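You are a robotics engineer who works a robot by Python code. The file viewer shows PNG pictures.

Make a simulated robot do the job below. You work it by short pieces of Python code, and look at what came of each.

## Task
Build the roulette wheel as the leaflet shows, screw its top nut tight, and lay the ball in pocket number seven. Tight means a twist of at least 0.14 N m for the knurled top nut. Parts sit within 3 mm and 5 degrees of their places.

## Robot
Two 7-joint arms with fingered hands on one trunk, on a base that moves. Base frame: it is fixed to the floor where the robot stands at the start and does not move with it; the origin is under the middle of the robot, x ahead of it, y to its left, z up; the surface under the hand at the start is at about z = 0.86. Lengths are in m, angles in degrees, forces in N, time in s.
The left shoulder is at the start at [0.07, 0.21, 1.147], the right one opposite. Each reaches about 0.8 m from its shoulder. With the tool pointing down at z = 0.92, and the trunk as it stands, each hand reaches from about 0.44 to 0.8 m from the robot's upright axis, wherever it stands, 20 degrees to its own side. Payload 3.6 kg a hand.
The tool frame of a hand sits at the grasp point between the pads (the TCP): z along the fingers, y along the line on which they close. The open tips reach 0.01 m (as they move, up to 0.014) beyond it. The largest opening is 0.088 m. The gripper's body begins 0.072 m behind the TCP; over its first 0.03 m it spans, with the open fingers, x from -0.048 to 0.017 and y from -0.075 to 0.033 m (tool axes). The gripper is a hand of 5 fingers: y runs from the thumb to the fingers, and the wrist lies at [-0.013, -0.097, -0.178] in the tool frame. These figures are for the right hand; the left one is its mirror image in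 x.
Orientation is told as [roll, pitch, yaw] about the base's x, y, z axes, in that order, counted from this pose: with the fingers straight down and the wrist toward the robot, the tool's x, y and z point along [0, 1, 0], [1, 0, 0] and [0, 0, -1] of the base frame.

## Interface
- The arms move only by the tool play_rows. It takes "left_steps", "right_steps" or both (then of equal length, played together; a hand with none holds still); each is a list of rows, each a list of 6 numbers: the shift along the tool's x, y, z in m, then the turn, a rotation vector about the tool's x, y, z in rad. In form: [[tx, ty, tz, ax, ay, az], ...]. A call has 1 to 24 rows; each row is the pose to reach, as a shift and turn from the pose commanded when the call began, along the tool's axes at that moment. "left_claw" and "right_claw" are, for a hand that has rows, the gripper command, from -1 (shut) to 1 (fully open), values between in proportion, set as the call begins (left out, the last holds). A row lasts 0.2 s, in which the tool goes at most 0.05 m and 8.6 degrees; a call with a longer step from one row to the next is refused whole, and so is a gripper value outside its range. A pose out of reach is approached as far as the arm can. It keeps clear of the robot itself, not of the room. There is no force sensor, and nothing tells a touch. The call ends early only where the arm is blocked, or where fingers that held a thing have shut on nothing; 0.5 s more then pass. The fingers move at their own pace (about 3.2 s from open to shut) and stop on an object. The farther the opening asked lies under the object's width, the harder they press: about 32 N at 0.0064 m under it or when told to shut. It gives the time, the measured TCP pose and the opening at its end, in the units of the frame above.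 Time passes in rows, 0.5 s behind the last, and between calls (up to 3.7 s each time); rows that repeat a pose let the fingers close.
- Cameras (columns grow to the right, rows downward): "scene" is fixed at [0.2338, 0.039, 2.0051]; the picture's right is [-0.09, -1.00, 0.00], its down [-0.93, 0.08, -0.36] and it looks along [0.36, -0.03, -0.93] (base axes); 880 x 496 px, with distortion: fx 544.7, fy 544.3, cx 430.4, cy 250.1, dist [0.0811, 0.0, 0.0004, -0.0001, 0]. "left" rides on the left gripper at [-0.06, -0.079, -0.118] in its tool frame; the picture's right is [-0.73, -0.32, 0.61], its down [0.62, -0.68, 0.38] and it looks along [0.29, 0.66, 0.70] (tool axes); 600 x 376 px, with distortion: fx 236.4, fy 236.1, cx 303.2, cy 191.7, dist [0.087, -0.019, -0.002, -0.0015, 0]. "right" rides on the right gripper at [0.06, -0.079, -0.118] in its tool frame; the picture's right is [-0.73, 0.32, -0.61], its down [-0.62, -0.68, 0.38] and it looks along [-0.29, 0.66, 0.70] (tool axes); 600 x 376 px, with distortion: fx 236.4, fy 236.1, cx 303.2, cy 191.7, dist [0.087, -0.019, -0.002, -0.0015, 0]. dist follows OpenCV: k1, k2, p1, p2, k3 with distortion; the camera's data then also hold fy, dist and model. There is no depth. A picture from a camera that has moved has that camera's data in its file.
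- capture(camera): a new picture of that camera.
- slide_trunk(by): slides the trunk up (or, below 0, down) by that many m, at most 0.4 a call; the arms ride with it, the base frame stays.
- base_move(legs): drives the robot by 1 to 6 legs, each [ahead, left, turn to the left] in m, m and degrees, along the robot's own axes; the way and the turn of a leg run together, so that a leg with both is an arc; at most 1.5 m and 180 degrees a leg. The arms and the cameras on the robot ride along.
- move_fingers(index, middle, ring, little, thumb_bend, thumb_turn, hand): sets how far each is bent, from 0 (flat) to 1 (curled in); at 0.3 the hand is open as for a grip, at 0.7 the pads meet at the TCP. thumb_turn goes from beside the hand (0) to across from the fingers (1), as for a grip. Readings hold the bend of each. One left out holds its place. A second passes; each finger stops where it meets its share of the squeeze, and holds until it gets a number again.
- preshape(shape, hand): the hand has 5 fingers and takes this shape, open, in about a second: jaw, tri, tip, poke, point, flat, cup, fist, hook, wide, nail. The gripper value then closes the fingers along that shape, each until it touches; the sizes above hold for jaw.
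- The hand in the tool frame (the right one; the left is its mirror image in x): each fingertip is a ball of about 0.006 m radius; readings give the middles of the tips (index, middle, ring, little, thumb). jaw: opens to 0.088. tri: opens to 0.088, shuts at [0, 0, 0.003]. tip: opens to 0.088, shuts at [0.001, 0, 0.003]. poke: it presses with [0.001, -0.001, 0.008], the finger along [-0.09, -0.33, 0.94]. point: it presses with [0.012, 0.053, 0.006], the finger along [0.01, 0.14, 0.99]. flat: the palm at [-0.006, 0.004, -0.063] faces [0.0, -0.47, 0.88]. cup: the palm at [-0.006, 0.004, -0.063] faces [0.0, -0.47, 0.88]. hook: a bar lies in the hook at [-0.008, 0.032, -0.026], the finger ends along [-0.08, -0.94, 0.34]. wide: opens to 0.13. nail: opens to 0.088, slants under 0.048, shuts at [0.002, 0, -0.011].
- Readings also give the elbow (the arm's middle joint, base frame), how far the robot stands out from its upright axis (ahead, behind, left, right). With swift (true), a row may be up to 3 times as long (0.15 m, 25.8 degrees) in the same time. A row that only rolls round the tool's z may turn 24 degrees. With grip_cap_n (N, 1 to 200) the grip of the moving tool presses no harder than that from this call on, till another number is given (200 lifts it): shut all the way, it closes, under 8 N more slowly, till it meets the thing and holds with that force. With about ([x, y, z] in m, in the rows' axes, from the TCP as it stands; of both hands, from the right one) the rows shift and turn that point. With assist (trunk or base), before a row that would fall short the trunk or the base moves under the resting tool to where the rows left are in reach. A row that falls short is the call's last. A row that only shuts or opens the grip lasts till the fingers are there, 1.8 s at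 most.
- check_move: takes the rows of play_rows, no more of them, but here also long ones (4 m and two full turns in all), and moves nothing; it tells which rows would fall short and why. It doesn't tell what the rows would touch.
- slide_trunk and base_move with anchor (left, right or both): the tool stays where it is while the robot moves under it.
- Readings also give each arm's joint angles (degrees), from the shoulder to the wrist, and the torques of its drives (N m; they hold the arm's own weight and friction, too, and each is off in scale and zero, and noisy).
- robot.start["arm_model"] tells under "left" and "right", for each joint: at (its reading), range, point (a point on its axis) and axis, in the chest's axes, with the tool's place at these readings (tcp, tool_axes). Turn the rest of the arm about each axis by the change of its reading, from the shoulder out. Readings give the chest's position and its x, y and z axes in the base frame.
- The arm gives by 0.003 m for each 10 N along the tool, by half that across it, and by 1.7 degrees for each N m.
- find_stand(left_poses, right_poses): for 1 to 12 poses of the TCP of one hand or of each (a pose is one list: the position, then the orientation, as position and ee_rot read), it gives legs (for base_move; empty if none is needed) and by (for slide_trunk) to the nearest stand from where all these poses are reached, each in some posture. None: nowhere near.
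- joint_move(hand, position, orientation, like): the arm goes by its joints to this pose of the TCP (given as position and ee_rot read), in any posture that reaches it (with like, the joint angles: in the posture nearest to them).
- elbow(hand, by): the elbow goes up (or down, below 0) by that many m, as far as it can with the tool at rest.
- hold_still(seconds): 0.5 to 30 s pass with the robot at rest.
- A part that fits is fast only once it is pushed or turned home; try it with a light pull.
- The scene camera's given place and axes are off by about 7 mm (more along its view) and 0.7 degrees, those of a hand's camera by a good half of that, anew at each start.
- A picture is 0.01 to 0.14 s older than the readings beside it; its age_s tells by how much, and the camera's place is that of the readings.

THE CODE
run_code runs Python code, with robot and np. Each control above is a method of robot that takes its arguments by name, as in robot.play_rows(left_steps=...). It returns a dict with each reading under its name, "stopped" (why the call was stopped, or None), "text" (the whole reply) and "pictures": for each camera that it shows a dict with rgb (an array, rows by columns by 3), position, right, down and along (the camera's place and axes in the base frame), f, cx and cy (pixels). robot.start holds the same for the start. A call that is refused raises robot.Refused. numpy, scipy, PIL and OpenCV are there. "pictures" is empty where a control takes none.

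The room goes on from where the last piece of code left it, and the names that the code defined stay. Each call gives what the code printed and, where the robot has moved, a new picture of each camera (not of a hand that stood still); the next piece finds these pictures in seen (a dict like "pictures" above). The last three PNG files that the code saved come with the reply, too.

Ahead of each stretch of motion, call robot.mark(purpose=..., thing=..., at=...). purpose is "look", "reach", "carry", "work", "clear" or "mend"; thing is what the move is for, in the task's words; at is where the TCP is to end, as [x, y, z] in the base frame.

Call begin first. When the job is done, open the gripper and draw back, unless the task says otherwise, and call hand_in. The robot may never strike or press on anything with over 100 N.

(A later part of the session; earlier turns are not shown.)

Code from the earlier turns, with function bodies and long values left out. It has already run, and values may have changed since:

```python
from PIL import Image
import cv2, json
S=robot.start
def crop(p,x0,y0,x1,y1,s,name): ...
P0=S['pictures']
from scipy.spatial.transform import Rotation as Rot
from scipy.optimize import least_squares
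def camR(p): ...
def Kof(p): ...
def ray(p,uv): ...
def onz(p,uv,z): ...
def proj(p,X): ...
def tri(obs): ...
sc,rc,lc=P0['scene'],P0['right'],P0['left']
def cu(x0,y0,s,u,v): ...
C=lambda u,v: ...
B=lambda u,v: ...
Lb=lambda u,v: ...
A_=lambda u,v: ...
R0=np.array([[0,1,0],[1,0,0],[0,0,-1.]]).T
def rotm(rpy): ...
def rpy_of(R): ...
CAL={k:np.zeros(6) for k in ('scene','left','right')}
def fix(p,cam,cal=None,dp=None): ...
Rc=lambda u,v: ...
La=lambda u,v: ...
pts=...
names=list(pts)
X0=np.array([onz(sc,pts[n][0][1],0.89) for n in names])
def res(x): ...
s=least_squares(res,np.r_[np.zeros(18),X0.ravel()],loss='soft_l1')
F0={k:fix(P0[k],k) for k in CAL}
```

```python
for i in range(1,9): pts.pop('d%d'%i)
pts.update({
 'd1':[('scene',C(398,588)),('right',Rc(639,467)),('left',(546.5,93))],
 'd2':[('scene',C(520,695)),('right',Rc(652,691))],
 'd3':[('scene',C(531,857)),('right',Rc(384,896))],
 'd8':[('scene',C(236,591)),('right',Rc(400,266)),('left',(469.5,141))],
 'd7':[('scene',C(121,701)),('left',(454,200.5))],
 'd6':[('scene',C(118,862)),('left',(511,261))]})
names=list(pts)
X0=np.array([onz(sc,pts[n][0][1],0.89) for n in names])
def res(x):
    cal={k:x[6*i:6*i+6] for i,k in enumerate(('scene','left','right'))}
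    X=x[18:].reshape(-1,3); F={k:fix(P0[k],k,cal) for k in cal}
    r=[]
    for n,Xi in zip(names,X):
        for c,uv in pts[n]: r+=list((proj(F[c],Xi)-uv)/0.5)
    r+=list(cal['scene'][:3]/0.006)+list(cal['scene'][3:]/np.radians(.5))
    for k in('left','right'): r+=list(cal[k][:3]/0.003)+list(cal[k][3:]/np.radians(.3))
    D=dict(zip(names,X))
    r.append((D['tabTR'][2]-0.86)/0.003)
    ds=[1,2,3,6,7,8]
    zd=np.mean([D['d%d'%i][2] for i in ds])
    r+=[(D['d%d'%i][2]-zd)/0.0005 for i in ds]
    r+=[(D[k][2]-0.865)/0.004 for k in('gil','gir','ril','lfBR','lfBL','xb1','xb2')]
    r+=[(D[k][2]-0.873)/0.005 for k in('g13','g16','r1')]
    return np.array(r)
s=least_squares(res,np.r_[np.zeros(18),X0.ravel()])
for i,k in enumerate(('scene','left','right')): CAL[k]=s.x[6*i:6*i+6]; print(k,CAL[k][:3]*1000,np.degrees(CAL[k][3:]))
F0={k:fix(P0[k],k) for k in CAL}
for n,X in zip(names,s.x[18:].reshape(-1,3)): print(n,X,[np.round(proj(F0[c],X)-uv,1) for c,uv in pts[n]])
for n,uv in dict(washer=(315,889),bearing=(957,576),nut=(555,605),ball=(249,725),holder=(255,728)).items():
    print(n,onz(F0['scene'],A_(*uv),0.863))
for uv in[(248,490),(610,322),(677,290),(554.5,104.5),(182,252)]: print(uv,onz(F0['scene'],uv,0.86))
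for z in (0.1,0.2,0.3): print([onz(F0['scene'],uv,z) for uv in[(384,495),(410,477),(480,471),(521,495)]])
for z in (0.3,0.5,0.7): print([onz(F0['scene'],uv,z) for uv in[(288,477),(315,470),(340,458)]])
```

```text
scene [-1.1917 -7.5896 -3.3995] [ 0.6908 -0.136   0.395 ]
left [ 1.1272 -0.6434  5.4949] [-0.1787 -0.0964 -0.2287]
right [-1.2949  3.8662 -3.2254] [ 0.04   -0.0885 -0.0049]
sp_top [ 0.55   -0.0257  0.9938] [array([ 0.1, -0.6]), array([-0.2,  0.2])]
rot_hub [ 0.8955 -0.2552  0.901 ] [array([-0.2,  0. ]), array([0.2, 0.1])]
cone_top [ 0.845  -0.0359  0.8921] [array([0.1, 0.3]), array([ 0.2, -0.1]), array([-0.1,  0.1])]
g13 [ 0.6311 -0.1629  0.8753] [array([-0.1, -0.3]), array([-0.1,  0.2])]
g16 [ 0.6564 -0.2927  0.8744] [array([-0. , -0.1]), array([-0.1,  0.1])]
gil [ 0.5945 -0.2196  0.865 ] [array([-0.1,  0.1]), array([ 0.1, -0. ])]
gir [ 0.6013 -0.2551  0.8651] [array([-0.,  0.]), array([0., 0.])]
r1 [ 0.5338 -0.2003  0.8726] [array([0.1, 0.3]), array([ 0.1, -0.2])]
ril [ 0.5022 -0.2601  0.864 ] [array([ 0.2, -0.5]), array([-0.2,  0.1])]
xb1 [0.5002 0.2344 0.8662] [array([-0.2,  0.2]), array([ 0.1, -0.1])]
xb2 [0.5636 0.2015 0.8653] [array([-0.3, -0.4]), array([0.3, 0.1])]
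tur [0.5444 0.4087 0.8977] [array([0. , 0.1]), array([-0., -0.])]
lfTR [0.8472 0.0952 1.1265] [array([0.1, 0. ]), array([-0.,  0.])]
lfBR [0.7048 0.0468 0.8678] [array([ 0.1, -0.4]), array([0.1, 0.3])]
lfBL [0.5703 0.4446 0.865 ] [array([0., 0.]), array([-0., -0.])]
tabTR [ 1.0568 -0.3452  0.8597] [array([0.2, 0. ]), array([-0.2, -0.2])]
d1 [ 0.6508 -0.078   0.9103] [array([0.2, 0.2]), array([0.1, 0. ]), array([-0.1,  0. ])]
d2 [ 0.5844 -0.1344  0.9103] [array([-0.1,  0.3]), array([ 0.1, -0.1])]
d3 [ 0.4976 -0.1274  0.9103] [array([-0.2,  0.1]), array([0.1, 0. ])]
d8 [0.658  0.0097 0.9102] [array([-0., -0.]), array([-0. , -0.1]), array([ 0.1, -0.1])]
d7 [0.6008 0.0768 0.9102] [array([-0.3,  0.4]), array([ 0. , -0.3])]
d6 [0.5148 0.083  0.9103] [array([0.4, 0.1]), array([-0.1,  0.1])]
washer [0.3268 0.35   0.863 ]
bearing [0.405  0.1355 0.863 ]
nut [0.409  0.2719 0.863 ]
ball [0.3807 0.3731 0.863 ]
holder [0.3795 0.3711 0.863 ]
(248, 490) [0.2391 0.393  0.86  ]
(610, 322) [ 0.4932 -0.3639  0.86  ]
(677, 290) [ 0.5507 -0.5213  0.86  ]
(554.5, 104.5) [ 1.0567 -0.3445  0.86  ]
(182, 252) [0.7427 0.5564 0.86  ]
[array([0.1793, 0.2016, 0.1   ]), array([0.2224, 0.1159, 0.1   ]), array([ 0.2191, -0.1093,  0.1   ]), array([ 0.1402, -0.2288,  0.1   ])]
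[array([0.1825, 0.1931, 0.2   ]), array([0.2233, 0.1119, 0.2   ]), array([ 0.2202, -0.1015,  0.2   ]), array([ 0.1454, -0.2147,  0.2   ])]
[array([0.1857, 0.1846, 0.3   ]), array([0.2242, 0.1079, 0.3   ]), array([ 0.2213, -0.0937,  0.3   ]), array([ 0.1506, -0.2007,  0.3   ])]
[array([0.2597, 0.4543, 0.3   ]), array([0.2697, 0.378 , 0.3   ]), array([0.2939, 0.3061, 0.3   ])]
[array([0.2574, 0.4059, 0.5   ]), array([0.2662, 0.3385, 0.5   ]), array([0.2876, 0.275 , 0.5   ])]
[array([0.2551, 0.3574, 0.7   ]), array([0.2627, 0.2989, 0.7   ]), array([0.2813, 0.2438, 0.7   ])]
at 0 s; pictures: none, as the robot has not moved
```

```python
AM=S['arm_model']
def rodr(a,t):
    K=np.array([[0,-a[2],a[1]],[a[2],0,-a[0]],[-a[1],a[0],0]]); return np.eye(3)+np.sin(t)*K+(1-np.cos(t))*K@K
ARM={}
for h in('left','right'):
    m=AM[h]; ax=np.array(m['axis']); ax/=np.linalg.norm(ax,axis=1)[:,None]
    T=np.array(m['tool_axes']).T; u_,s_,v_=np.linalg.svd(T)
    ARM[h]=dict(at=np.array(m['at']),rng=np.array(m['range']),pt=np.array(m['point']),ax=ax,tcp=np.array(m['tcp']),R=u_@v_)
def fk(h,q):
    m=ARM[h]; R=np.eye(3); t=np.zeros(3); P=[];Ax=[]
    for i in range(7):
        P.append(R@m['pt'][i]+t); Ax.append(R@m['ax'][i])
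        Ri=rodr(m['ax'][i],np.radians(q[i]-m['at'][i])); ti=m['pt'][i]-Ri@m['pt'][i]
        t=R@ti+t; R=R@Ri
    return R@m['tcp']+t,R@m['R'],np.array(P),np.array(Ax)
def ik(h,p,R,q0,it=60,center=0.0):
    m=ARM[h]; q=np.array(q0,float); lo,hi=m['rng'].T; mid=(lo+hi)/2; hw=(hi-lo)/2
    for k in range(it):
        pp,RR,P,Ax=fk(h,q)
        e=np.r_[p-pp,0.3*Rot.from_matrix(R@RR.T).as_rotvec()]
        if np.linalg.norm(e)<2e-4 and (center==0 or k>15): break
        J=np.r_[np.cross(Ax,pp-P).T,0.3*Ax.T]
        n=np.linalg.norm(e); e2=e*min(1,0.08/max(n,1e-9))
        w=np.ones(7)
        for _ in range(3):
            Jw=J*w; Ji=Jw.T@np.linalg.inv(Jw@Jw.T+1e-4*np.eye(6))
            dq=np.degrees(Ji@e2)
            if center and k<it-10: dq+=(np.eye(7)-Ji@Jw)@(-center*w*((q-mid)/hw)**7)
            bad=((q+dq>hi)|(q+dq<lo))&((q>=hi-1e-6)|(q<=lo+1e-6))&(w>0)
            if not bad.any(): break
            w[bad]=0
        q=np.clip(q+dq,lo,hi)
    pp,RR,P,Ax=fk(h,q)
    return q,np.linalg.norm(np.r_[p-pp,0.3*Rot.from_matrix(R@RR.T).as_rotvec()])
def to_chest(p,R,stand,zc):
    Rz=Rot.from_euler('z',stand[2],degrees=True).as_matrix()
    return Rz.T@(np.array(p)-[stand[0],stand[1],zc]),Rz.T@R
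TH=18.6
def yawrange(h,p,stand,zc):
    q0=ARM[h]['at']; y0=-30 if h=='left' else 30
    qs,e=ik(h,*to_chest(p,rotm([0,0,y0+stand[2]]),stand,zc),q0,it=100,center=5)
    if e>2e-3: return None
    out=[]
    for sg in(-1,1):
        q=qs;y=y0
        while abs(y)<270:
            q2,e=ik(h,*to_chest(p,rotm([0,0,y+sg*10+stand[2]]),stand,zc),q,it=40,center=5)
            if e>2e-3: break
            q=q2;y+=sg*10
        out.append((y,np.round(q).astype(int).tolist()))
    return out
stand=(0.121,-0.170,TH)
T={'left':dict(washer=(0.327,0.35,0.868),bearing=(0.405,0.1355,0.868),sp_hi=(0.55,-0.026,1.02),sp_lo=(0.55,-0.026,0.88),turret=(0.544,0.409,0.89),nut=(0.409,0.272,0.87)),
   'right':dict(rotor=(0.8955,-0.255,0.89),cone=(0.845,-0.036,0.887),red=(0.54,-0.27,0.872),black=(0.69,-0.39,0.872),sp_hi=(0.55,-0.026,1.04),sp_lo=(0.55,-0.026,0.9))}
for zc in(1.147,1.25,1.32,1.40):
    print('zc',zc)
    for h in T:
        for n,p in T[h].items(): print('  ',h,n,yawrange(h,p,stand,zc))
```

```text
zc 1.147
   left washer [(-110, [111, 82, -133, 89, 129, -81, -114]), (160, [-51, 147, -3, 100, 133, -66, 172])]
   left bearing [(-250, [116, 21, -141, 119, 104, -80, -170]), (-30, [86, 78, -112, 142, 39, -48, 52])]
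   left sp_hi [(-150, [117, 10, -124, 75, 161, -81, -108]), (80, [140, -17, -139, 88, 135, -81, 144])]
   left sp_lo [(-170, [101, 1, -131, 66, 153, -81, -129]), (100, [115, -20, -144, 77, 132, -81, 166])]
   left turret [(-70, [79, 49, -85, 37, 125, -79, -88]), (100, [105, 33, -140, 63, 90, -81, 127])]
   left nut [(-150, [112, 51, -144, 87, 139, -81, -138]), (50, [116, 64, -143, 132, 45, -81, 127])]
   right rotor None
   right cone None
   right red [(20, [80, 83, -106, 144, -143, 52, -122]), (40, [84, 86, -108, 138, -122, 40, -157])]
   right black None
   right sp_hi [(-80, [144, -19, -141, 87, -41, 81, -40]), (60, [108, 36, -97, 114, -88, 52, -159])]
   right sp_lo [(-100, [119, -20, -144, 78, -45, 81, -16]), (70, [99, 33, -114, 111, -96, 33, -169])]
zc 1.25
   left washer [(-190, [97, 57, -142, 86, 108, -81, -170]), (120, [100, 59, -144, 105, 74, -81, 171])]
   left bearing [(-270, [100, 16, -145, 115, 80, -75, -172]), (30, [95, 33, -147, 132, 28, -81, 151])]
   left sp_hi [(-170, [110, -2, -138, 68, 164, -81, -133]), (100, [122, -22, -145, 79, 139, -81, 162])]
   left sp_lo [(-180, [88, -8, -140, 51, 152, -81, -144]), (100, [95, -19, -143, 66, 118, -81, 171])]
   left turret [(-60, [65, 44, -75, 30, 122, -68, -89]), (120, [83, 18, -147, 27, 111, -81, 128])]
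   left nut [(-210, [95, 39, -139, 87, 107, -81, -171]), (100, [97, 42, -140, 106, 72, -81, 170])]
   right rotor None
   right cone None
   right red [(10, [0, 65, -38, 133, -164, 59, -125]), (50, [74, 76, -116, 124, -131, 23, -164])]
   right black None
   right sp_hi [(-100, [126, -22, -146, 79, -37, 81, -21]), (70, [100, 35, -108, 112, -92, 39, -171])]
   right sp_lo [(-110, [99, -21, -147, 65, -50, 81, -7]), (80, [106, 12, -147, 99, -158, -5, -105])]
zc 1.32
   left washer [(-270, [74, 64, -126, 105, -137, 77, -25]), (120, [75, 58, -124, 94, 65, -81, 170])]
   left bearing [(-270, [85, 18, -142, 105, -108, 78, 7]), (50, [83, 24, -145, 116, 39, -81, 168])]
   left sp_hi [(-180, [101, -8, -144, 61, 162, -81, -144]), (100, [109, -19, -143, 74, 127, -81, 169])]
   left sp_lo [(-170, [73, -8, -131, 36, 142, -81, -139]), (100, [81, -21, -145, 52, 112, -81, 169])]
   left turret [(-50, [59, 33, -64, 11, 118, -63, -94]), (100, [66, 26, -97, 32, 57, -78, 120])]
   left nut [(-270, [82, 41, -135, 99, -122, 78, -15]), (100, [80, 41, -130, 96, 64, -81, 168])]
   right rotor None
   right cone None
   right red [(10, [-22, 25, -5, 121, -164, 59, -172]), (60, [81, 62, -136, 110, -139, 6, -159])]
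   right black [(-160, [78, 28, -142, 45, -59, 81, -11]), (40, [88, 59, -147, 79, -162, -17, -116])]
   right sp_hi [(-100, [112, -19, -143, 76, -50, 81, -12]), (70, [99, 30, -120, 109, -100, 27, -166])]
   right sp_lo [(-100, [85, -20, -144, 57, -67, 81, -10]), (90, [93, 9, -147, 85, -164, -13, -112])]
zc 1.4
   left washer [(-270, [59, 55, -121, 89, -140, 69, -22]), (230, [62, 17, 140, 39, -112, -81, 171])]
   left bearing [(-270, [70, 17, -137, 89, -116, 77, 3]), (90, [-5, -23, 5, 89, -60, -81, 92])]
   left sp_hi [(-180, [87, -9, -140, 49, 152, -81, -144]), (100, [93, -19, -144, 64, 117, -81, 171])]
   left sp_lo [(-140, [55, -10, -106, 11, -54, 75, 51]), (90, [60, -22, -140, 30, 90, -81, 156])]
   left turret None
   left nut [(-270, [67, 36, -128, 83, -127, 73, -17]), (120, [62, 34, -117, 70, 70, -80, 171])]
   right rotor None
   right cone None
   right red [(20, [-10, 44, -32, 104, -164, 36, -156]), (80, [75, 44, -146, 88, -154, -15, -151])]
   right black [(-10, [14, 54, -48, 80, -160, 31, -125]), (80, [58, 34, -145, 21, -162, -64, -134])]
   right sp_hi [(-110, [97, -21, -147, 64, -51, 81, -6]), (80, [104, 12, -147, 98, -155, -5, -109])]
   right sp_lo None
at 0 s; pictures: none, as the robot has not moved
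```

```python
QN=np.array([70,40,-80,80,40,-40,0.])
def yawrange(h,p,stand,zc):
    y0=-10 if h=='left' else 10
    qs,e=ik(h,*to_chest(p,rotm([0,0,y0+stand[2]]),stand,zc),QN,it=100,center=5)
    if e>2e-3: return None,round(e,3)
    out=[]
    for sg in(-1,1):
        q=qs;y=y0
        while abs(y)<270:
            q2,e=ik(h,*to_chest(p,rotm([0,0,y+sg*10+stand[2]]),stand,zc),q,it=40,center=5)
            if e>2e-3: break
            q=q2;y+=sg*10
        out.append((y,np.round(q).astype(int).tolist()))
    return out,np.round(qs).astype(int).tolist()
for zc in(1.147,1.22,1.28,1.34):
    print('zc',zc)
    for h in ['right']:
        for n,p in T[h].items(): print('  ',h,n,yawrange(h,p,stand,zc))
print(robot.find_stand(left_poses=[[0.327,0.35,0.868,0,0,0],[0.405,0.1355,0.868,0,0,-20],[0.55,-0.026,1.02,0,0,-30],[0.544,0.409,0.89,0,0,20]],right_poses=[[0.8955,-0.255,0.89,0,0,10],[0.845,-0.036,0.887,0,0,30],[0.54,-0.27,0.872,0,0,100],[0.55,-0.026,1.04,0,0,40]]))
```

```text
zc 1.147
   right rotor ([(-70, [83, 9, -93, 11, 56, -73, 81]), (30, [76, 29, -65, 27, 92, -58, -42])], [74, 37, -71, 47, 76, -51, -2])
   right cone ([(-30, [79, -1, -80, 27, 43, -67, 66]), (40, [79, 1, -60, 11, 82, -55, -40])], [75, 11, -70, 42, 55, -55, 22])
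   right red (None, np.float64(0.008))
   right black ([(-90, [117, 50, -146, 105, 74, -81, 144]), (120, [108, 51, -147, 65, 154, -81, -132])], [56, 86, -73, 111, 67, -40, 24])
   right sp_hi ([(-80, [144, -19, -141, 87, 139, -81, 140]), (140, [109, 18, -107, 79, 147, -81, -88])], [117, 25, -104, 120, 73, -73, 89])
   right sp_lo ([(-100, [119, -20, -144, 78, 135, -81, 164]), (170, [106, 0, -134, 68, 159, -81, -131])], [93, 24, -107, 120, 46, -75, 96])
zc 1.22
   right rotor ([(-60, [74, 9, -81, 11, 44, -62, 76]), (20, [69, 27, -65, 25, 88, -47, -33])], [68, 31, -70, 36, 79, -43, -9])
   right cone ([(-20, [73, -7, -74, 11, 40, -50, 52]), (20, [70, 3, -65, 20, 65, -43, -7])], [70, 5, -69, 28, 55, -45, 15])
   right red ([(-30, [100, 45, -146, 138, 27, -81, 142]), (260, [105, 24, -145, 118, 86, -77, -171])], [36, 75, -75, 138, 17, -58, 70])
   right black ([(-140, [101, 36, -147, 75, 108, -81, 168]), (130, [94, 43, -147, 54, 157, -81, -146])], [48, 81, -76, 105, 58, -31, 29])
   right sp_hi ([(-90, [131, -19, -142, 84, 136, -81, 154]), (160, [113, 5, -131, 73, 163, -81, -121])], [106, 25, -106, 121, 59, -74, 95])
   right sp_lo ([(-100, [105, -19, -143, 73, 124, -81, 170]), (180, [97, -7, -141, 59, 157, -81, -143])], [74, 25, -101, 115, 32, -78, 90])
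zc 1.28
   right rotor (None, np.float64(0.004))
   right cone (None, np.float64(0.029))
   right red ([(-40, [91, 36, -147, 127, 29, -81, 157]), (260, [94, 23, -144, 111, 80, -76, -170])], [28, 70, -75, 129, 8, -53, 73])
   right black ([(-160, [87, 31, -146, 55, 123, -81, 172]), (130, [82, 37, -147, 41, 163, -81, -153])], [42, 75, -77, 97, 50, -25, 33])
   right sp_hi ([(-100, [120, -21, -144, 78, 137, -81, 164]), (170, [108, -1, -136, 68, 161, -81, -132])], [95, 24, -107, 120, 48, -75, 96])
   right sp_lo ([(-100, [93, -19, -143, 65, 117, -81, 171]), (180, [87, -8, -140, 49, 151, -81, -144])], [45, 24, -79, 108, 15, -80, 70])
zc 1.34
   right rotor (None, np.float64(0.291))
   right cone (None, np.float64(0.091))
   right red ([(-80, [-10, -23, 5, 107, -57, -81, 71]), (260, [83, 22, -142, 101, 74, -75, -171])], [21, 64, -74, 118, 0, -47, 74])
   right black ([(-160, [74, 26, -141, 38, 122, -81, 166]), (110, [60, 39, -103, 26, 139, -81, -138])], [37, 68, -77, 87, 44, -19, 36])
   right sp_hi ([(-110, [109, -21, -147, 71, 136, -81, 172]), (180, [101, -8, -143, 61, 161, -81, -144])], [80, 25, -103, 116, 36, -77, 92])
   right sp_lo ([(-100, [81, -20, -145, 53, 111, -81, 169]), (170, [73, -7, -130, 36, 141, -81, -139])], [37, 22, -77, 99, 7, -72, 68])
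{'stopped': None, 'text': 'legs: [[0.15, -0.15, 0.0], [0.0, 0.0, 30.0]]\nby: -0.1', 'legs': [[0.15, -0.15, 0.0], [0.0, 0.0, 30.0]], 'by': -0.1, 'pictures': {}}
at 0 s; pictures: scene
```

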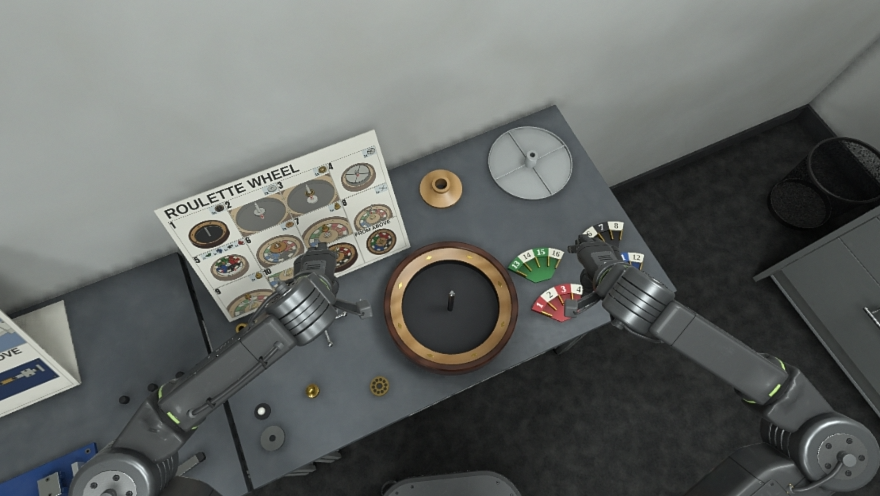

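```python
LOG=[dict(tag='start',pics=P0,rd={k:v for k,v in S.items() if k not in('pictures','text','arm_model')})]
def snap(tag,cams=('scene','left','right'),rd=None):
    pics={};r=None
    for c in cams:
        r=robot.capture(camera=c); pics[c]=r['pictures'][c]
    d={k:v for k,v in (rd or r).items() if k not in('pictures','text')}
    LOG.append(dict(tag=tag,pics=pics,rd=d)); print('log',len(LOG)-1,tag); return pics
def show(r,h=None):
    print('stopped:',r['stopped'],'clock',r.get('clock'))
    for hh in ([h] if h else ['left','right']):
        print(hh,r[hh+'_position'],r[hh+'_ee_rot'],'gap',r[hh+'_finger_gap'],'q',r[hh+'_joint angles'],'tau',r[hh+'_joint torques'])
robot.mark(purpose='reach',thing='stand in front of the roulette bowl, to reach the washer first',at=[0.578,0.173,1.21])
r=robot.base_move(legs=[[0.097,-0.187,18.6]])
print(r['text']); snap('base',rd=r)
r=robot.slide_trunk(by=0.07)
print(r['text']); snap('trunk',rd=r)
print(robot.capture(camera='left').keys())
```

```text
clock: 2.3
left_position: [0.5738, 0.1846, 1.1435]
left_ee_rot: [0.1, 0.1, 19.3]
left_finger_gap: 0.0877
left_shape: jaw
left_bend: [0.3, 0.3, 0.3, 0.3, 0.3, 0.97]
left_fingertips: [[-0.0045, 0.0488, 0.0017], [0.0089, 0.0503, 0.0025], [0.0227, 0.0495, 0.0001], [0.036, 0.0479, -0.0153], [0.0005, -0.0496, 0.0007]]
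left_joint angles: [119.3, 48.4, -95.0, 105.3, 82.1, -81.0, 57.8]
left_joint torques: [9.84, -2.0, 5.45, -1.91, -0.25, 0.4, -0.08]
left_elbow: [0.237, 0.3201, 1.2541]
right_position: [0.6878, -0.2163, 1.1323]
right_ee_rot: [0.0, 0.2, 19.3]
right_finger_gap: 0.088
right_shape: jaw
right_bend: [0.3, 0.3, 0.3, 0.3, 0.3, 0.97]
right_fingertips: [[0.0048, 0.0492, 0.0008], [-0.0087, 0.0498, 0.0031], [-0.0229, 0.0498, 0.0002], [-0.0361, 0.0469, -0.0158], [-0.0007, -0.0501, 0.0014]]
right_joint angles: [118.6, 59.4, -94.1, 111.4, -98.2, 81.0, -127.3]
right_joint torques: [13.49, -3.09, 6.55, -1.77, -0.62, -0.34, 0.05]
right_elbow: [0.4947, -0.5213, 1.2327]
trunk travel left (down, up): [-0.683, 0.257]
robot x, y, heading: [0.1246, -0.1629, 19.2]
stands out: [0.603, 0.267, 0.487, 0.526]
chest position: [0.1281, -0.1618, 1.1468]
chest axes: [[0.9442, 0.3294, -0.0024], [-0.3294, 0.9442, -0.0002], [0.0022, 0.001, 1.0]]
log 1 base
clock: 3.8
left_position: [0.5735, 0.1841, 1.2131]
left_ee_rot: [0.1, 0.2, 19.3]
left_finger_gap: 0.0877
left_shape: jaw
left_bend: [0.3, 0.3, 0.3, 0.3, 0.3, 0.97]
left_fingertips: [[-0.0045, 0.0488, 0.0017], [0.0089, 0.0503, 0.0025], [0.0227, 0.0495, 0.0001], [0.036, 0.0479, -0.0153], [0.0005, -0.0496, 0.0007]]
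left_joint angles: [119.0, 48.4, -94.8, 105.4, 81.9, -81.1, 57.9]
left_joint torques: [10.51, -2.35, 5.73, -1.74, -0.17, 0.19, -0.07]
left_elbow: [0.2399, 0.3208, 1.3255]
right_position: [0.69, -0.2177, 1.2009]
right_ee_rot: [0.0, 0.2, 19.3]
right_finger_gap: 0.088
right_shape: jaw
right_bend: [0.3, 0.3, 0.3, 0.3, 0.3, 0.97]
right_fingertips: [[0.0048, 0.0492, 0.0008], [-0.0087, 0.0498, 0.0031], [-0.0229, 0.0498, 0.0002], [-0.0361, 0.0469, -0.0158], [-0.0007, -0.0501, 0.0014]]
right_joint angles: [118.4, 59.5, -94.0, 111.5, -98.3, 81.0, -127.2]
right_joint torques: [14.55, -3.08, 7.0, -1.56, -0.49, -0.26, 0.09]
right_elbow: [0.4941, -0.5217, 1.2999]
trunk travel left (down, up): [-0.753, 0.187]
robot x, y, heading: [0.1246, -0.1629, 19.2]
stands out: [0.604, 0.267, 0.487, 0.527]
chest position: [0.1273, -0.1623, 1.2178]
chest axes: [[0.9442, 0.3295, -0.0029], [-0.3295, 0.9442, 0.0003], [0.0028, 0.0007, 1.0]]
log 2 trunk
dict_keys(['stopped', 'text', 'taken', 'pictures'])
at 4 s; pictures: scene, right, left
```

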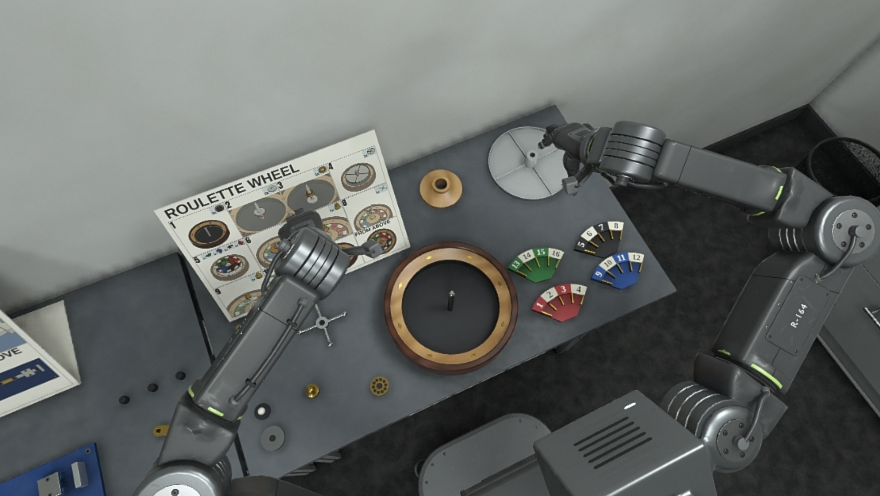

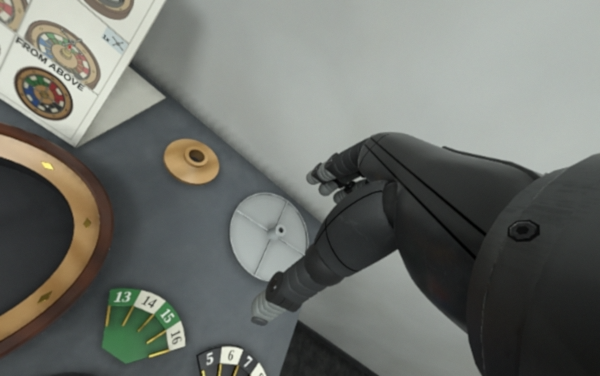

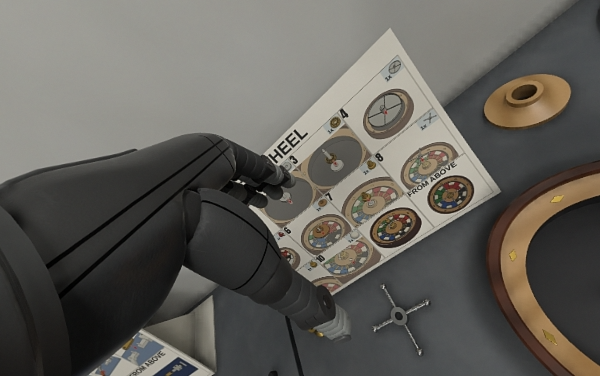

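```python
D=dict(zip(names,s.x[18:].reshape(-1,3)))
def rect(p,O,ex,ey,w,h,res_):
    xs=np.arange(0,w,res_); ys=np.arange(0,h,res_)
    G=O+xs[None,:,None]*ex+ys[:,None,None]*ey
    uv=proj(p,G.reshape(-1,3)).reshape(len(ys),len(xs),2).astype(np.float32)
    return cv2.remap(p['rgb'],uv[...,0],uv[...,1],cv2.INTER_CUBIC)
ex=D['lfBR']-D['lfBL']; W=np.linalg.norm(ex); ex/=W
ey=D['lfBR']-D['lfTR']; H=np.linalg.norm(ey); ey/=H
O=D['lfTR']-ex*W
LEAF=(O,ex,ey,W,H)
Image.fromarray(rect(fix(LOG[1]['pics']['left'],'left'),*LEAF,0.0003)).save('a.png')
crop(LOG[1]['pics']['right'],0,0,400,376,3,'b.png')
crop(LOG[2]['pics']['scene'],495,205,660,335,7,'c.png')
```

```text
at 4 s; pictures: a.png, b.png, c.png
```

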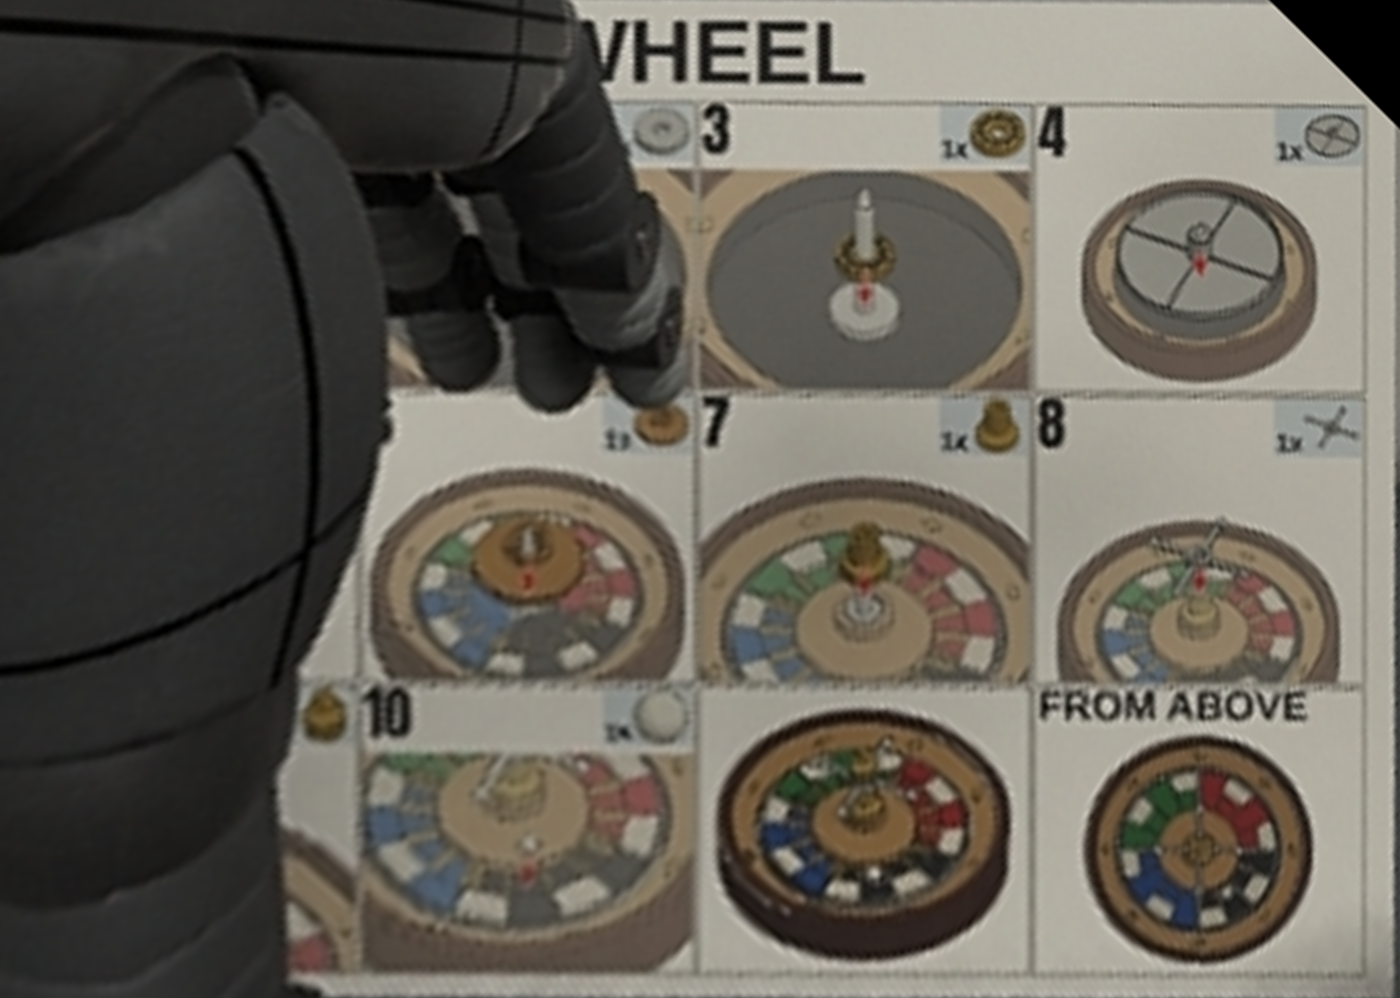

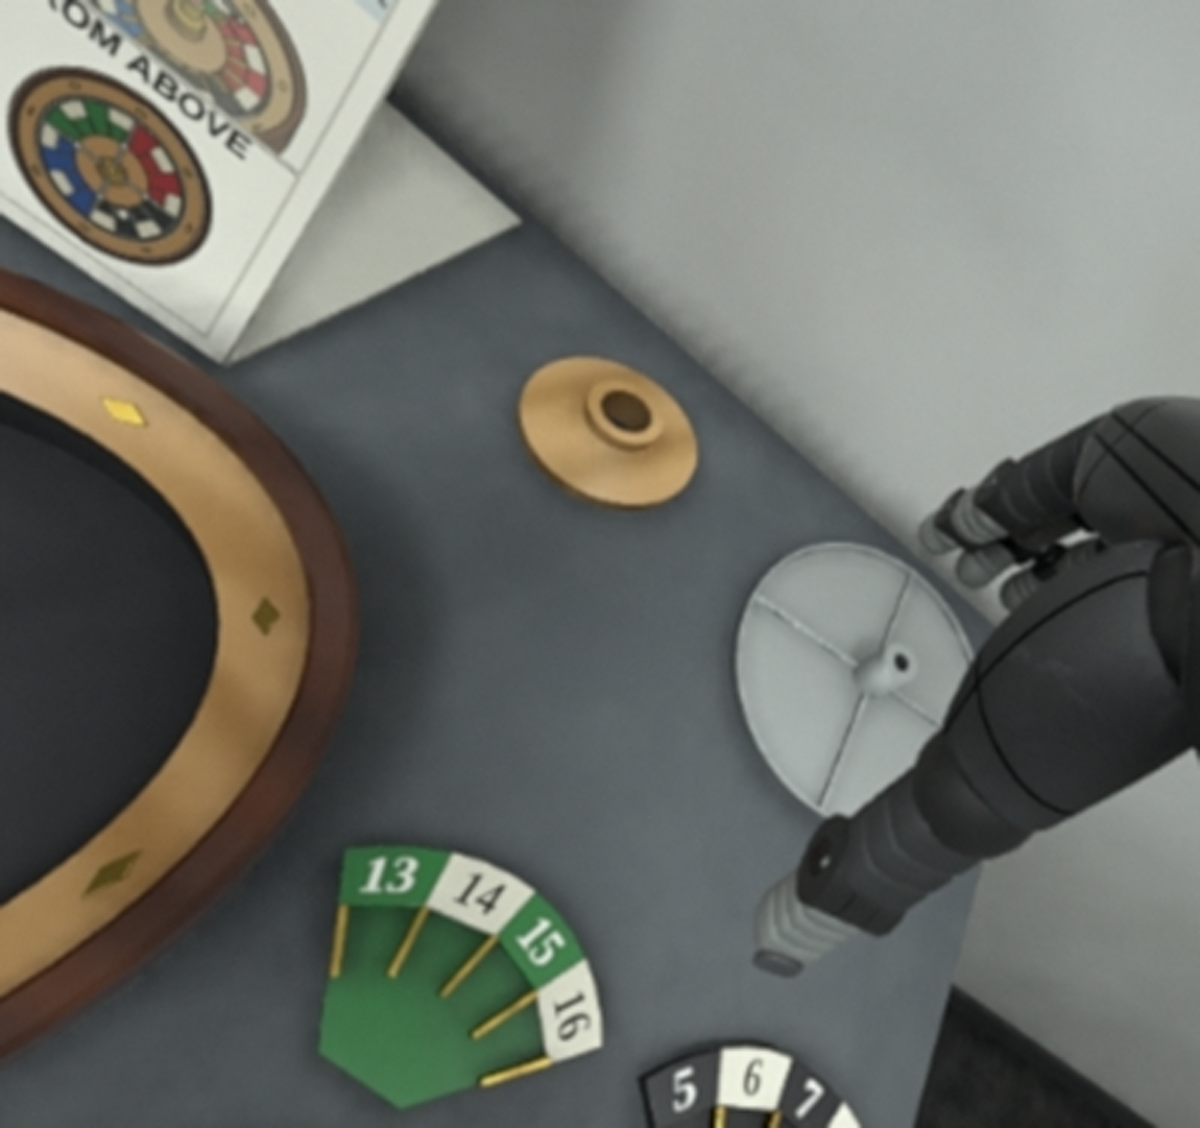

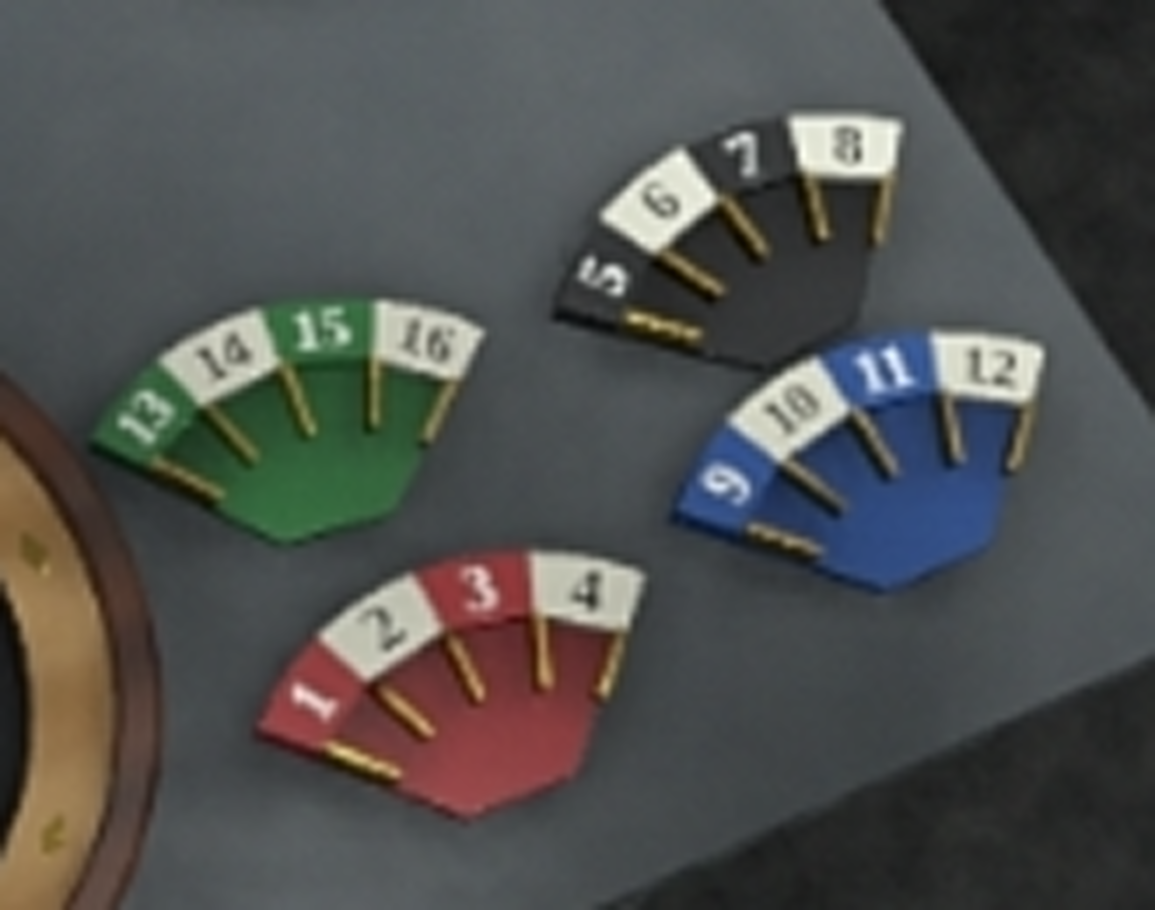

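```python
from scipy.spatial.transform import Slerp
RD=LOG[-1]['rd']
STAND=(0.1275,-0.162,19.25); ZC=1.218
def ori(h,yaw,roll=0,pitch=0):
    b=roll if h=='right' else -roll
    return Rot.from_euler('z',yaw,degrees=True).as_matrix()@R0@Rot.from_euler('x',pitch,degrees=True).as_matrix()@Rot.from_euler('y',b,degrees=True).as_matrix()
def tryik(h,p,R,q0=None,zc=None):
    q,e=ik(h,*to_chest(p,R,STAND,zc or ZC),QN if q0 is None else q0,it=100,center=5)
    return np.round(q).astype(int).tolist(),round(float(e),4)
for n,p in T['left'].items():
    print(n)
    for yaw in(-70,-40,-20,0,20,40): print('   ',yaw,tryik('left',p,ori('left',yaw,25)))
for n in('rotor','cone','sp_hi','sp_lo'):
    print(n)
    for yaw in(-20,0,20,40,70): print('   ',yaw,tryik('right',T['right'][n],ori('right',yaw,25)))
```

```text
washer
    -70 ([85, 68, -123, 71, 140, -81, -97], 0.0001)
    -40 ([51, 80, -82, 79, 137, -69, -75], 0.0)
    -20 ([47, 88, -82, 87, 145, -51, -66], 0.0)
    0 ([50, 94, -91, 97, 152, -32, -58], 0.0001)
    20 ([80, 101, -121, 108, 130, -15, -27], 0.0001)
    40 ([47, 101, -95, 117, -7, -10, 127], 0.0)
bearing
    -70 ([61, 58, -88, 99, 118, -66, -55], 0.0)
    -40 ([52, 69, -82, 111, 110, -44, -31], 0.0)
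    -20 ([47, 75, -82, 119, 92, -28, -3], 0.0)
    0 ([36, 78, -75, 128, 46, -25, 52], 0.0)
    20 ([23, 77, -66, 135, 12, -39, 94], 0.0)
    40 ([16, 70, -62, 140, 0, -61, 113], 0.0)
sp_hi
    -70 ([79, 26, -82, 85, 119, -72, -28], 0.0)
    -40 ([72, 36, -74, 104, 96, -58, 10], 0.0)
    -20 ([67, 39, -71, 115, 73, -57, 42], 0.0)
    0 ([63, 38, -69, 124, 51, -67, 71], 0.0)
    20 ([72, 35, -81, 128, 39, -77, 102], 0.0001)
    40 ([104, 24, -112, 128, 45, -78, 145], 0.0)
sp_lo
    -70 ([65, 22, -84, 74, 112, -66, -41], 0.0)
    -40 ([57, 33, -79, 94, 89, -48, -3], 0.0)
    -20 ([51, 36, -76, 105, 62, -45, 33], 0.0)
    0 ([43, 36, -70, 113, 35, -54, 63], 0.0)
    20 ([37, 31, -68, 118, 15, -69, 86], 0.0)
    40 ([70, 26, -107, 118, 18, -80, 136], 0.0001)
turret
    -70 ([88, 37, -140, 36, 164, -81, -101], 0.0887)
    -40 ([79, 39, -122, 23, 164, -81, -81], 0.0438)
    -20 ([69, 37, -78, 11, 131, -81, -67], 0.0104)
    0 ([58, 54, -65, 47, 121, -58, -38], 0.0)
    20 ([52, 63, -65, 68, 108, -38, -5], 0.0)
    40 ([46, 67, -62, 82, 70, -31, 45], 0.0)
nut
    -70 ([68, 60, -94, 75, 128, -80, -78], 0.0)
    -40 ([54, 71, -79, 86, 128, -61, -57], 0.0)
    -20 ([47, 78, -77, 96, 128, -43, -43], 0.0)
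    0 ([44, 84, -78, 107, 117, -23, -18], 0.0)
    20 ([35, 88, -73, 116, 53, -15, 58], 0.0)
    40 ([22, 87, -62, 124, 12, -32, 110], 0.0)
rotor
    -20 ([52, 39, -51, 61, 38, -47, 70], 0.0)
    0 ([58, 41, -60, 51, 72, -38, 30], 0.0)
    20 ([67, 28, -59, 17, 105, -50, -25], 0.0001)
    40 ([77, 17, -51, 8, 105, -69, -60], 0.1848)
    70 ([74, 23, -68, 2, 117, -78, -71], 0.0889)
cone
    -20 ([55, 12, -52, 55, 15, -59, 87], 0.0)
    0 ([58, 18, -58, 53, 37, -46, 62], 0.0)
    20 ([64, 16, -63, 39, 72, -40, 20], 0.0)
    40 ([71, 5, -62, 7, 105, -51, -32], 0.0267)
    70 ([95, -7, -20, 2, 69, -63, -79], 0.3719)
sp_hi
    -20 ([120, 14, -121, 128, 61, -79, 167], 0.0001)
    0 ([105, 30, -109, 132, 47, -77, 139], 0.0)
    20 ([72, 40, -76, 131, 44, -77, 97], 0.0001)
    40 ([66, 42, -68, 125, 58, -65, 67], 0.0)
    70 ([72, 41, -72, 110, 91, -58, 21], 0.0)
sp_lo
    -20 ([96, 11, -129, 119, 39, -81, 172], 0.0061)
    0 ([67, 32, -100, 123, 18, -80, 129], 0.0001)
    20 ([40, 36, -68, 121, 20, -68, 85], 0.0)
    40 ([46, 41, -70, 116, 40, -53, 61], 0.0)
    70 ([57, 39, -77, 102, 82, -46, 11], 0.0)
at 4 s; pictures: none, as the robot has not moved
```

```python
CMD={h:(np.array(RD[h+'_position']),rotm(RD[h+'_ee_rot'])) for h in('left','right')}
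LAST=dict(RD)
def upd(r):
    LAST.update({k:v for k,v in r.items() if k not in('pictures',)}); return r
def meas(h,r=None):
    r=r or LAST; return np.array(r[h+'_position']),rotm(r[h+'_ee_rot'])
def sync(h): CMD[h]=meas(h)
def mkpath(start,wps,v=0.035,w=7.0,blend=0.04,ease=True,nmin=1):
    P=[start]+[(np.array(p,float),R) for p,R in wps]
    # polyline in 'row' units
    L=[max(np.linalg.norm(b[0]-a[0])/v,np.degrees(Rot.from_matrix(b[1]@a[1].T).magnitude())/w,1e-3) for a,b in zip(P,P[1:])]
    Sx=np.r_[0,np.cumsum(L)]; sl=Slerp(Sx,Rot.from_matrix([x[1] for x in P])); PP=np.array([x[0] for x in P])
    lin=lambda s_:np.array([np.interp(s_,Sx,PP[:,i]) for i in range(3)])
    def pos(s_):
        for i in range(1,len(P)-1):
            da=min(0.5,blend/max(np.linalg.norm(PP[i]-PP[i-1]),1e-6))*L[i-1]; db=min(0.5,blend/max(np.linalg.norm(PP[i+1]-PP[i]),1e-6))*L[i]
            if Sx[i]-da<s_<Sx[i]+db:
                t=(s_-Sx[i]+da)/(da+db); return (1-t)**2*lin(Sx[i]-da)+2*t*(1-t)*PP[i]+t*t*lin(Sx[i]+db)
        return lin(s_)
    tot=Sx[-1]; n=max(nmin,1)
    while True:
        k=np.arange(n); wt=np.minimum(1,np.minimum(k+1,n-k)/2.5) if ease else np.ones(n)
        if wt.sum()>=tot-1e-9: break
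        n+=1
    ss=np.minimum(np.cumsum(wt)/wt.sum()*tot,tot)
    return [(pos(x),sl(x).as_matrix()) for x in ss]
def torows(c,poses): return [np.r_[c[1].T@(p-c[0]),Rot.from_matrix(c[1].T@R).as_rotvec()].tolist() for p,R in poses]
def play(h,poses,claw=None,cap=None,tag=None,check=False,**kw):
    r=None
    nch=int(np.ceil(len(poses)/24)); 
    for i,idx in enumerate(np.array_split(np.arange(len(poses)),nch)):
        ch=[poses[j] for j in idx]; a={h+'_steps':torows(CMD[h],ch)}
        if check:
            c=robot.check_move(**a); print('CHECK',c['text']); return c
        if claw is not None and i==0: a[h+'_claw']=float(claw)
        if cap is not None and i==0: a['grip_cap_n']=cap
        r=upd(robot.play_rows(**a,**kw)); CMD[h]=ch[-1]
        if r['stopped']: print('STOPPED',r['stopped'],r['text'][:400]); sync(h); break
    p,R=meas(h); print(f"n={len(poses)} t={r['clock']} pos",p,'rot',r[h+'_ee_rot'],'err mm',np.round((p-poses[-1][0])*1000,1),'deg',np.round(np.degrees(Rot.from_matrix(R@poses[-1][1].T).as_rotvec()),1),'gap',r[h+'_finger_gap'])
    print('   q',r[h+'_joint angles'],'tau',r[h+'_joint torques'],'chest z',r['chest position'][2])
    if tag: snap(tag,('scene',h),rd=r)
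    return r
def go(h,wps,claw=None,cap=None,tag=None,check=False,**kw): return play(h,mkpath(CMD[h],wps,**kw),claw,cap,tag,check)
def cl(gap): return float(np.clip(gap/0.088*2-1,-1,1))
def tips(h,r=None):
    r=r or LAST; p,R=meas(h,r); return np.array(r[h+'_fingertips'])@R.T+p
RW=ori('left',-15,25)
go('left',[((0.327,0.35,0.95),RW)],check=True)
```

```text
CHECK every row is in reach
left fingertips at the last pose, as now bent (base frame): [[0.373, 0.332, 0.951], [0.377, 0.344, 0.944], [0.381, 0.357, 0.941], [0.384, 0.376, 0.95], [0.279, 0.362, 0.949]]
at 4 s; pictures: scene
```

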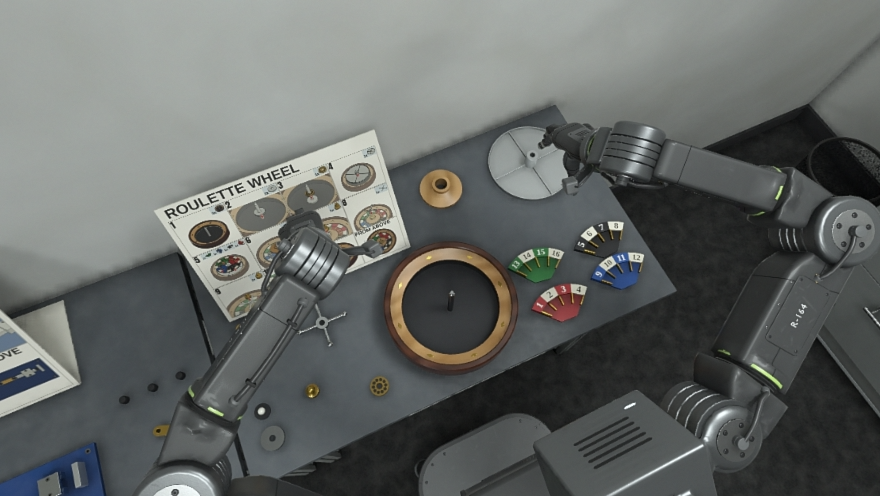

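```python
robot.mark(purpose='reach',thing='washer',at=[0.327,0.35,0.873])
r=upd(robot.preshape(shape='tip',hand='left'))
print(r['text'])
snap('tip',('left',),rd=r)
crop(LOG[-1]['pics']['left'],100,100,400,376,4,'a.png')
```

```text
clock: 4.7
left_position: [0.5737, 0.1833, 1.2136]
left_ee_rot: [0.1, 0.1, 19.3]
left_finger_gap: 0.0861
left_shape: tip
left_bend: [0.31, 0.92, 0.93, 0.93, 0.33, 0.97]
left_fingertips: [[-0.0002, 0.0484, 0.0017], [0.0072, -0.0034, -0.0392], [0.0211, -0.0067, -0.0443], [0.031, -0.0086, -0.0479], [0.0005, -0.0496, 0.0007]]
left_joint angles: [119.0, 48.4, -94.8, 105.4, 81.9, -81.1, 57.9]
left_joint torques: [10.16, -2.23, 5.4, -1.58, -0.22, 0.26, -0.05]
left_elbow: [0.2399, 0.3208, 1.3255]
right_position: [0.6896, -0.2175, 1.2013]
right_ee_rot: [0.0, 0.2, 19.3]
right_finger_gap: 0.088
right_shape: jaw
right_bend: [0.3, 0.3, 0.3, 0.3, 0.3, 0.97]
right_fingertips: [[0.0048, 0.0492, 0.0008], [-0.0087, 0.0498, 0.0031], [-0.0229, 0.0498, 0.0002], [-0.0361, 0.0469, -0.0158], [-0.0007, -0.0501, 0.0014]]
right_joint angles: [118.4, 59.5, -94.0, 111.5, -98.3, 81.0, -127.2]
right_joint torques: [13.92, -2.71, 6.65, -1.39, -0.53, -0.31, 0.04]
right_elbow: [0.4941, -0.5217, 1.2999]
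trunk travel left (down, up): [-0.753, 0.187]
robot x, y, heading: [0.1246, -0.1629, 19.2]
stands out: [0.595, 0.267, 0.487, 0.527]
chest position: [0.1271, -0.1623, 1.2178]
chest axes: [[0.9442, 0.3295, -0.0027], [-0.3295, 0.9442, 0.0002], [0.0026, 0.0007, 1.0]]
log 3 tip
at 5 s; pictures: scene, a.png
```

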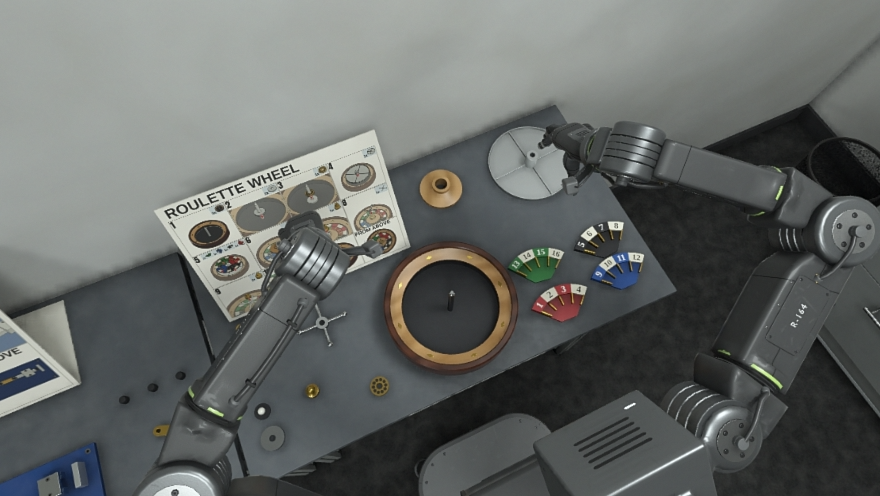

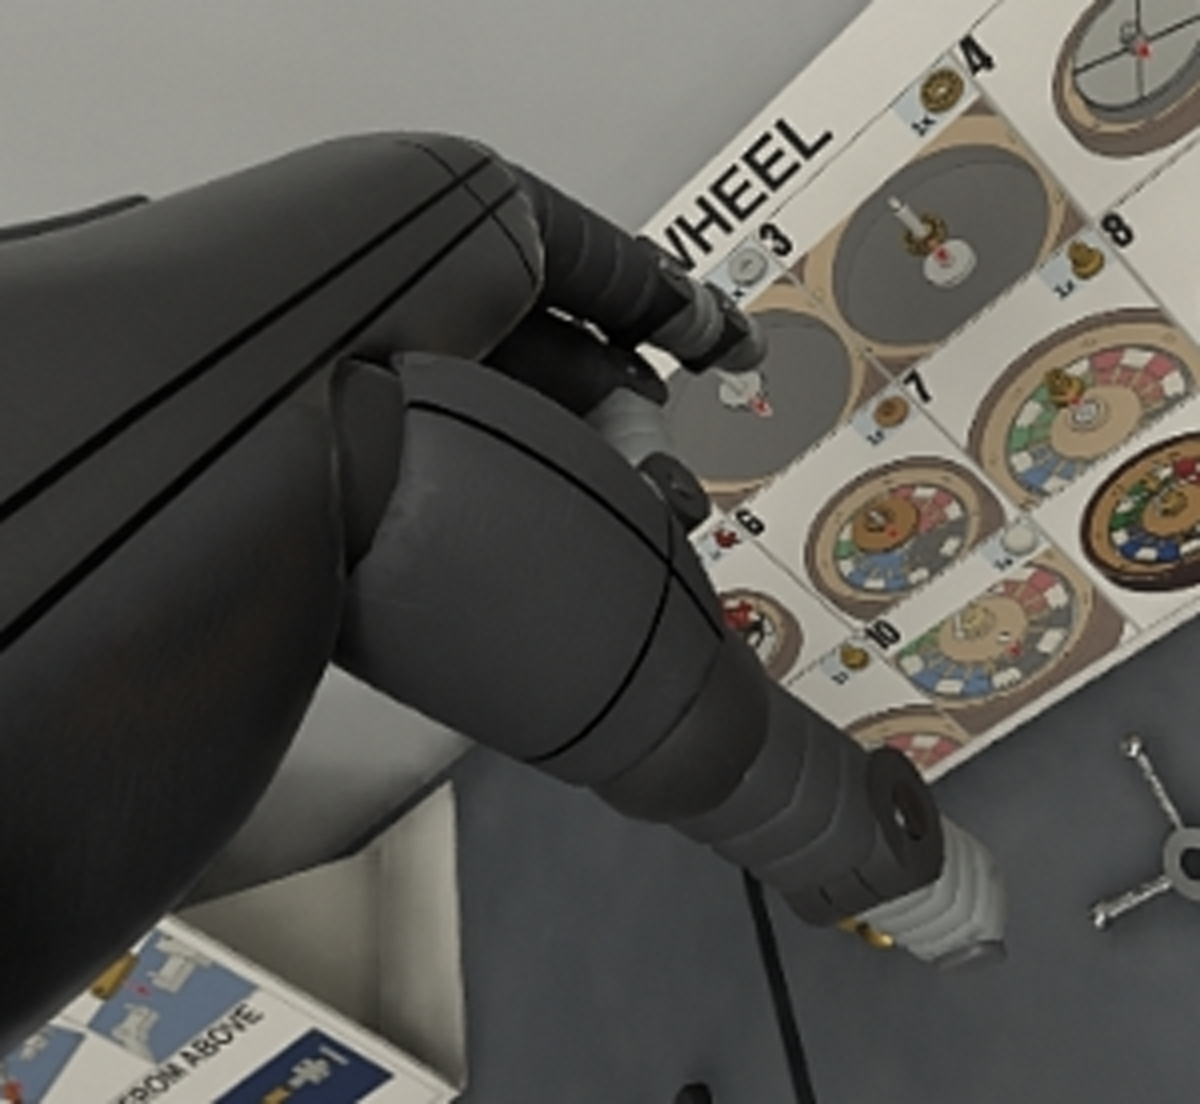

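```python
RW=ori('left',-10,25)
r=go('left',[((0.327,0.352,0.925),RW)],claw=cl(0.062),tag='above washer')
print(r['left_fingertips'],r['left_elbow'])
```

```text
n=14 t=8.9 pos [0.3284 0.3527 0.9262] rot [-25.0, -0.1, -9.8] err mm [1.4 0.7 1.2] deg [-0.  -0.1  0.2] gap 0.0614
   q [96.3, 98.5, -119.9, 98.0, 134.0, -51.2, -46.3] tau [3.29, -0.82, 5.76, 0.54, 0.32, -0.06, -0.04] chest z 1.2162
log 4 above washer
[[-0.0004, 0.0375, 0.0029], [0.0069, -0.0032, -0.0401], [0.021, -0.0055, -0.0457], [0.0294, -0.0066, -0.051], [-0.0003, -0.0384, 0.0026]] [-0.0009, 0.3408, 1.2]
at 9 s; pictures: scene, left
```

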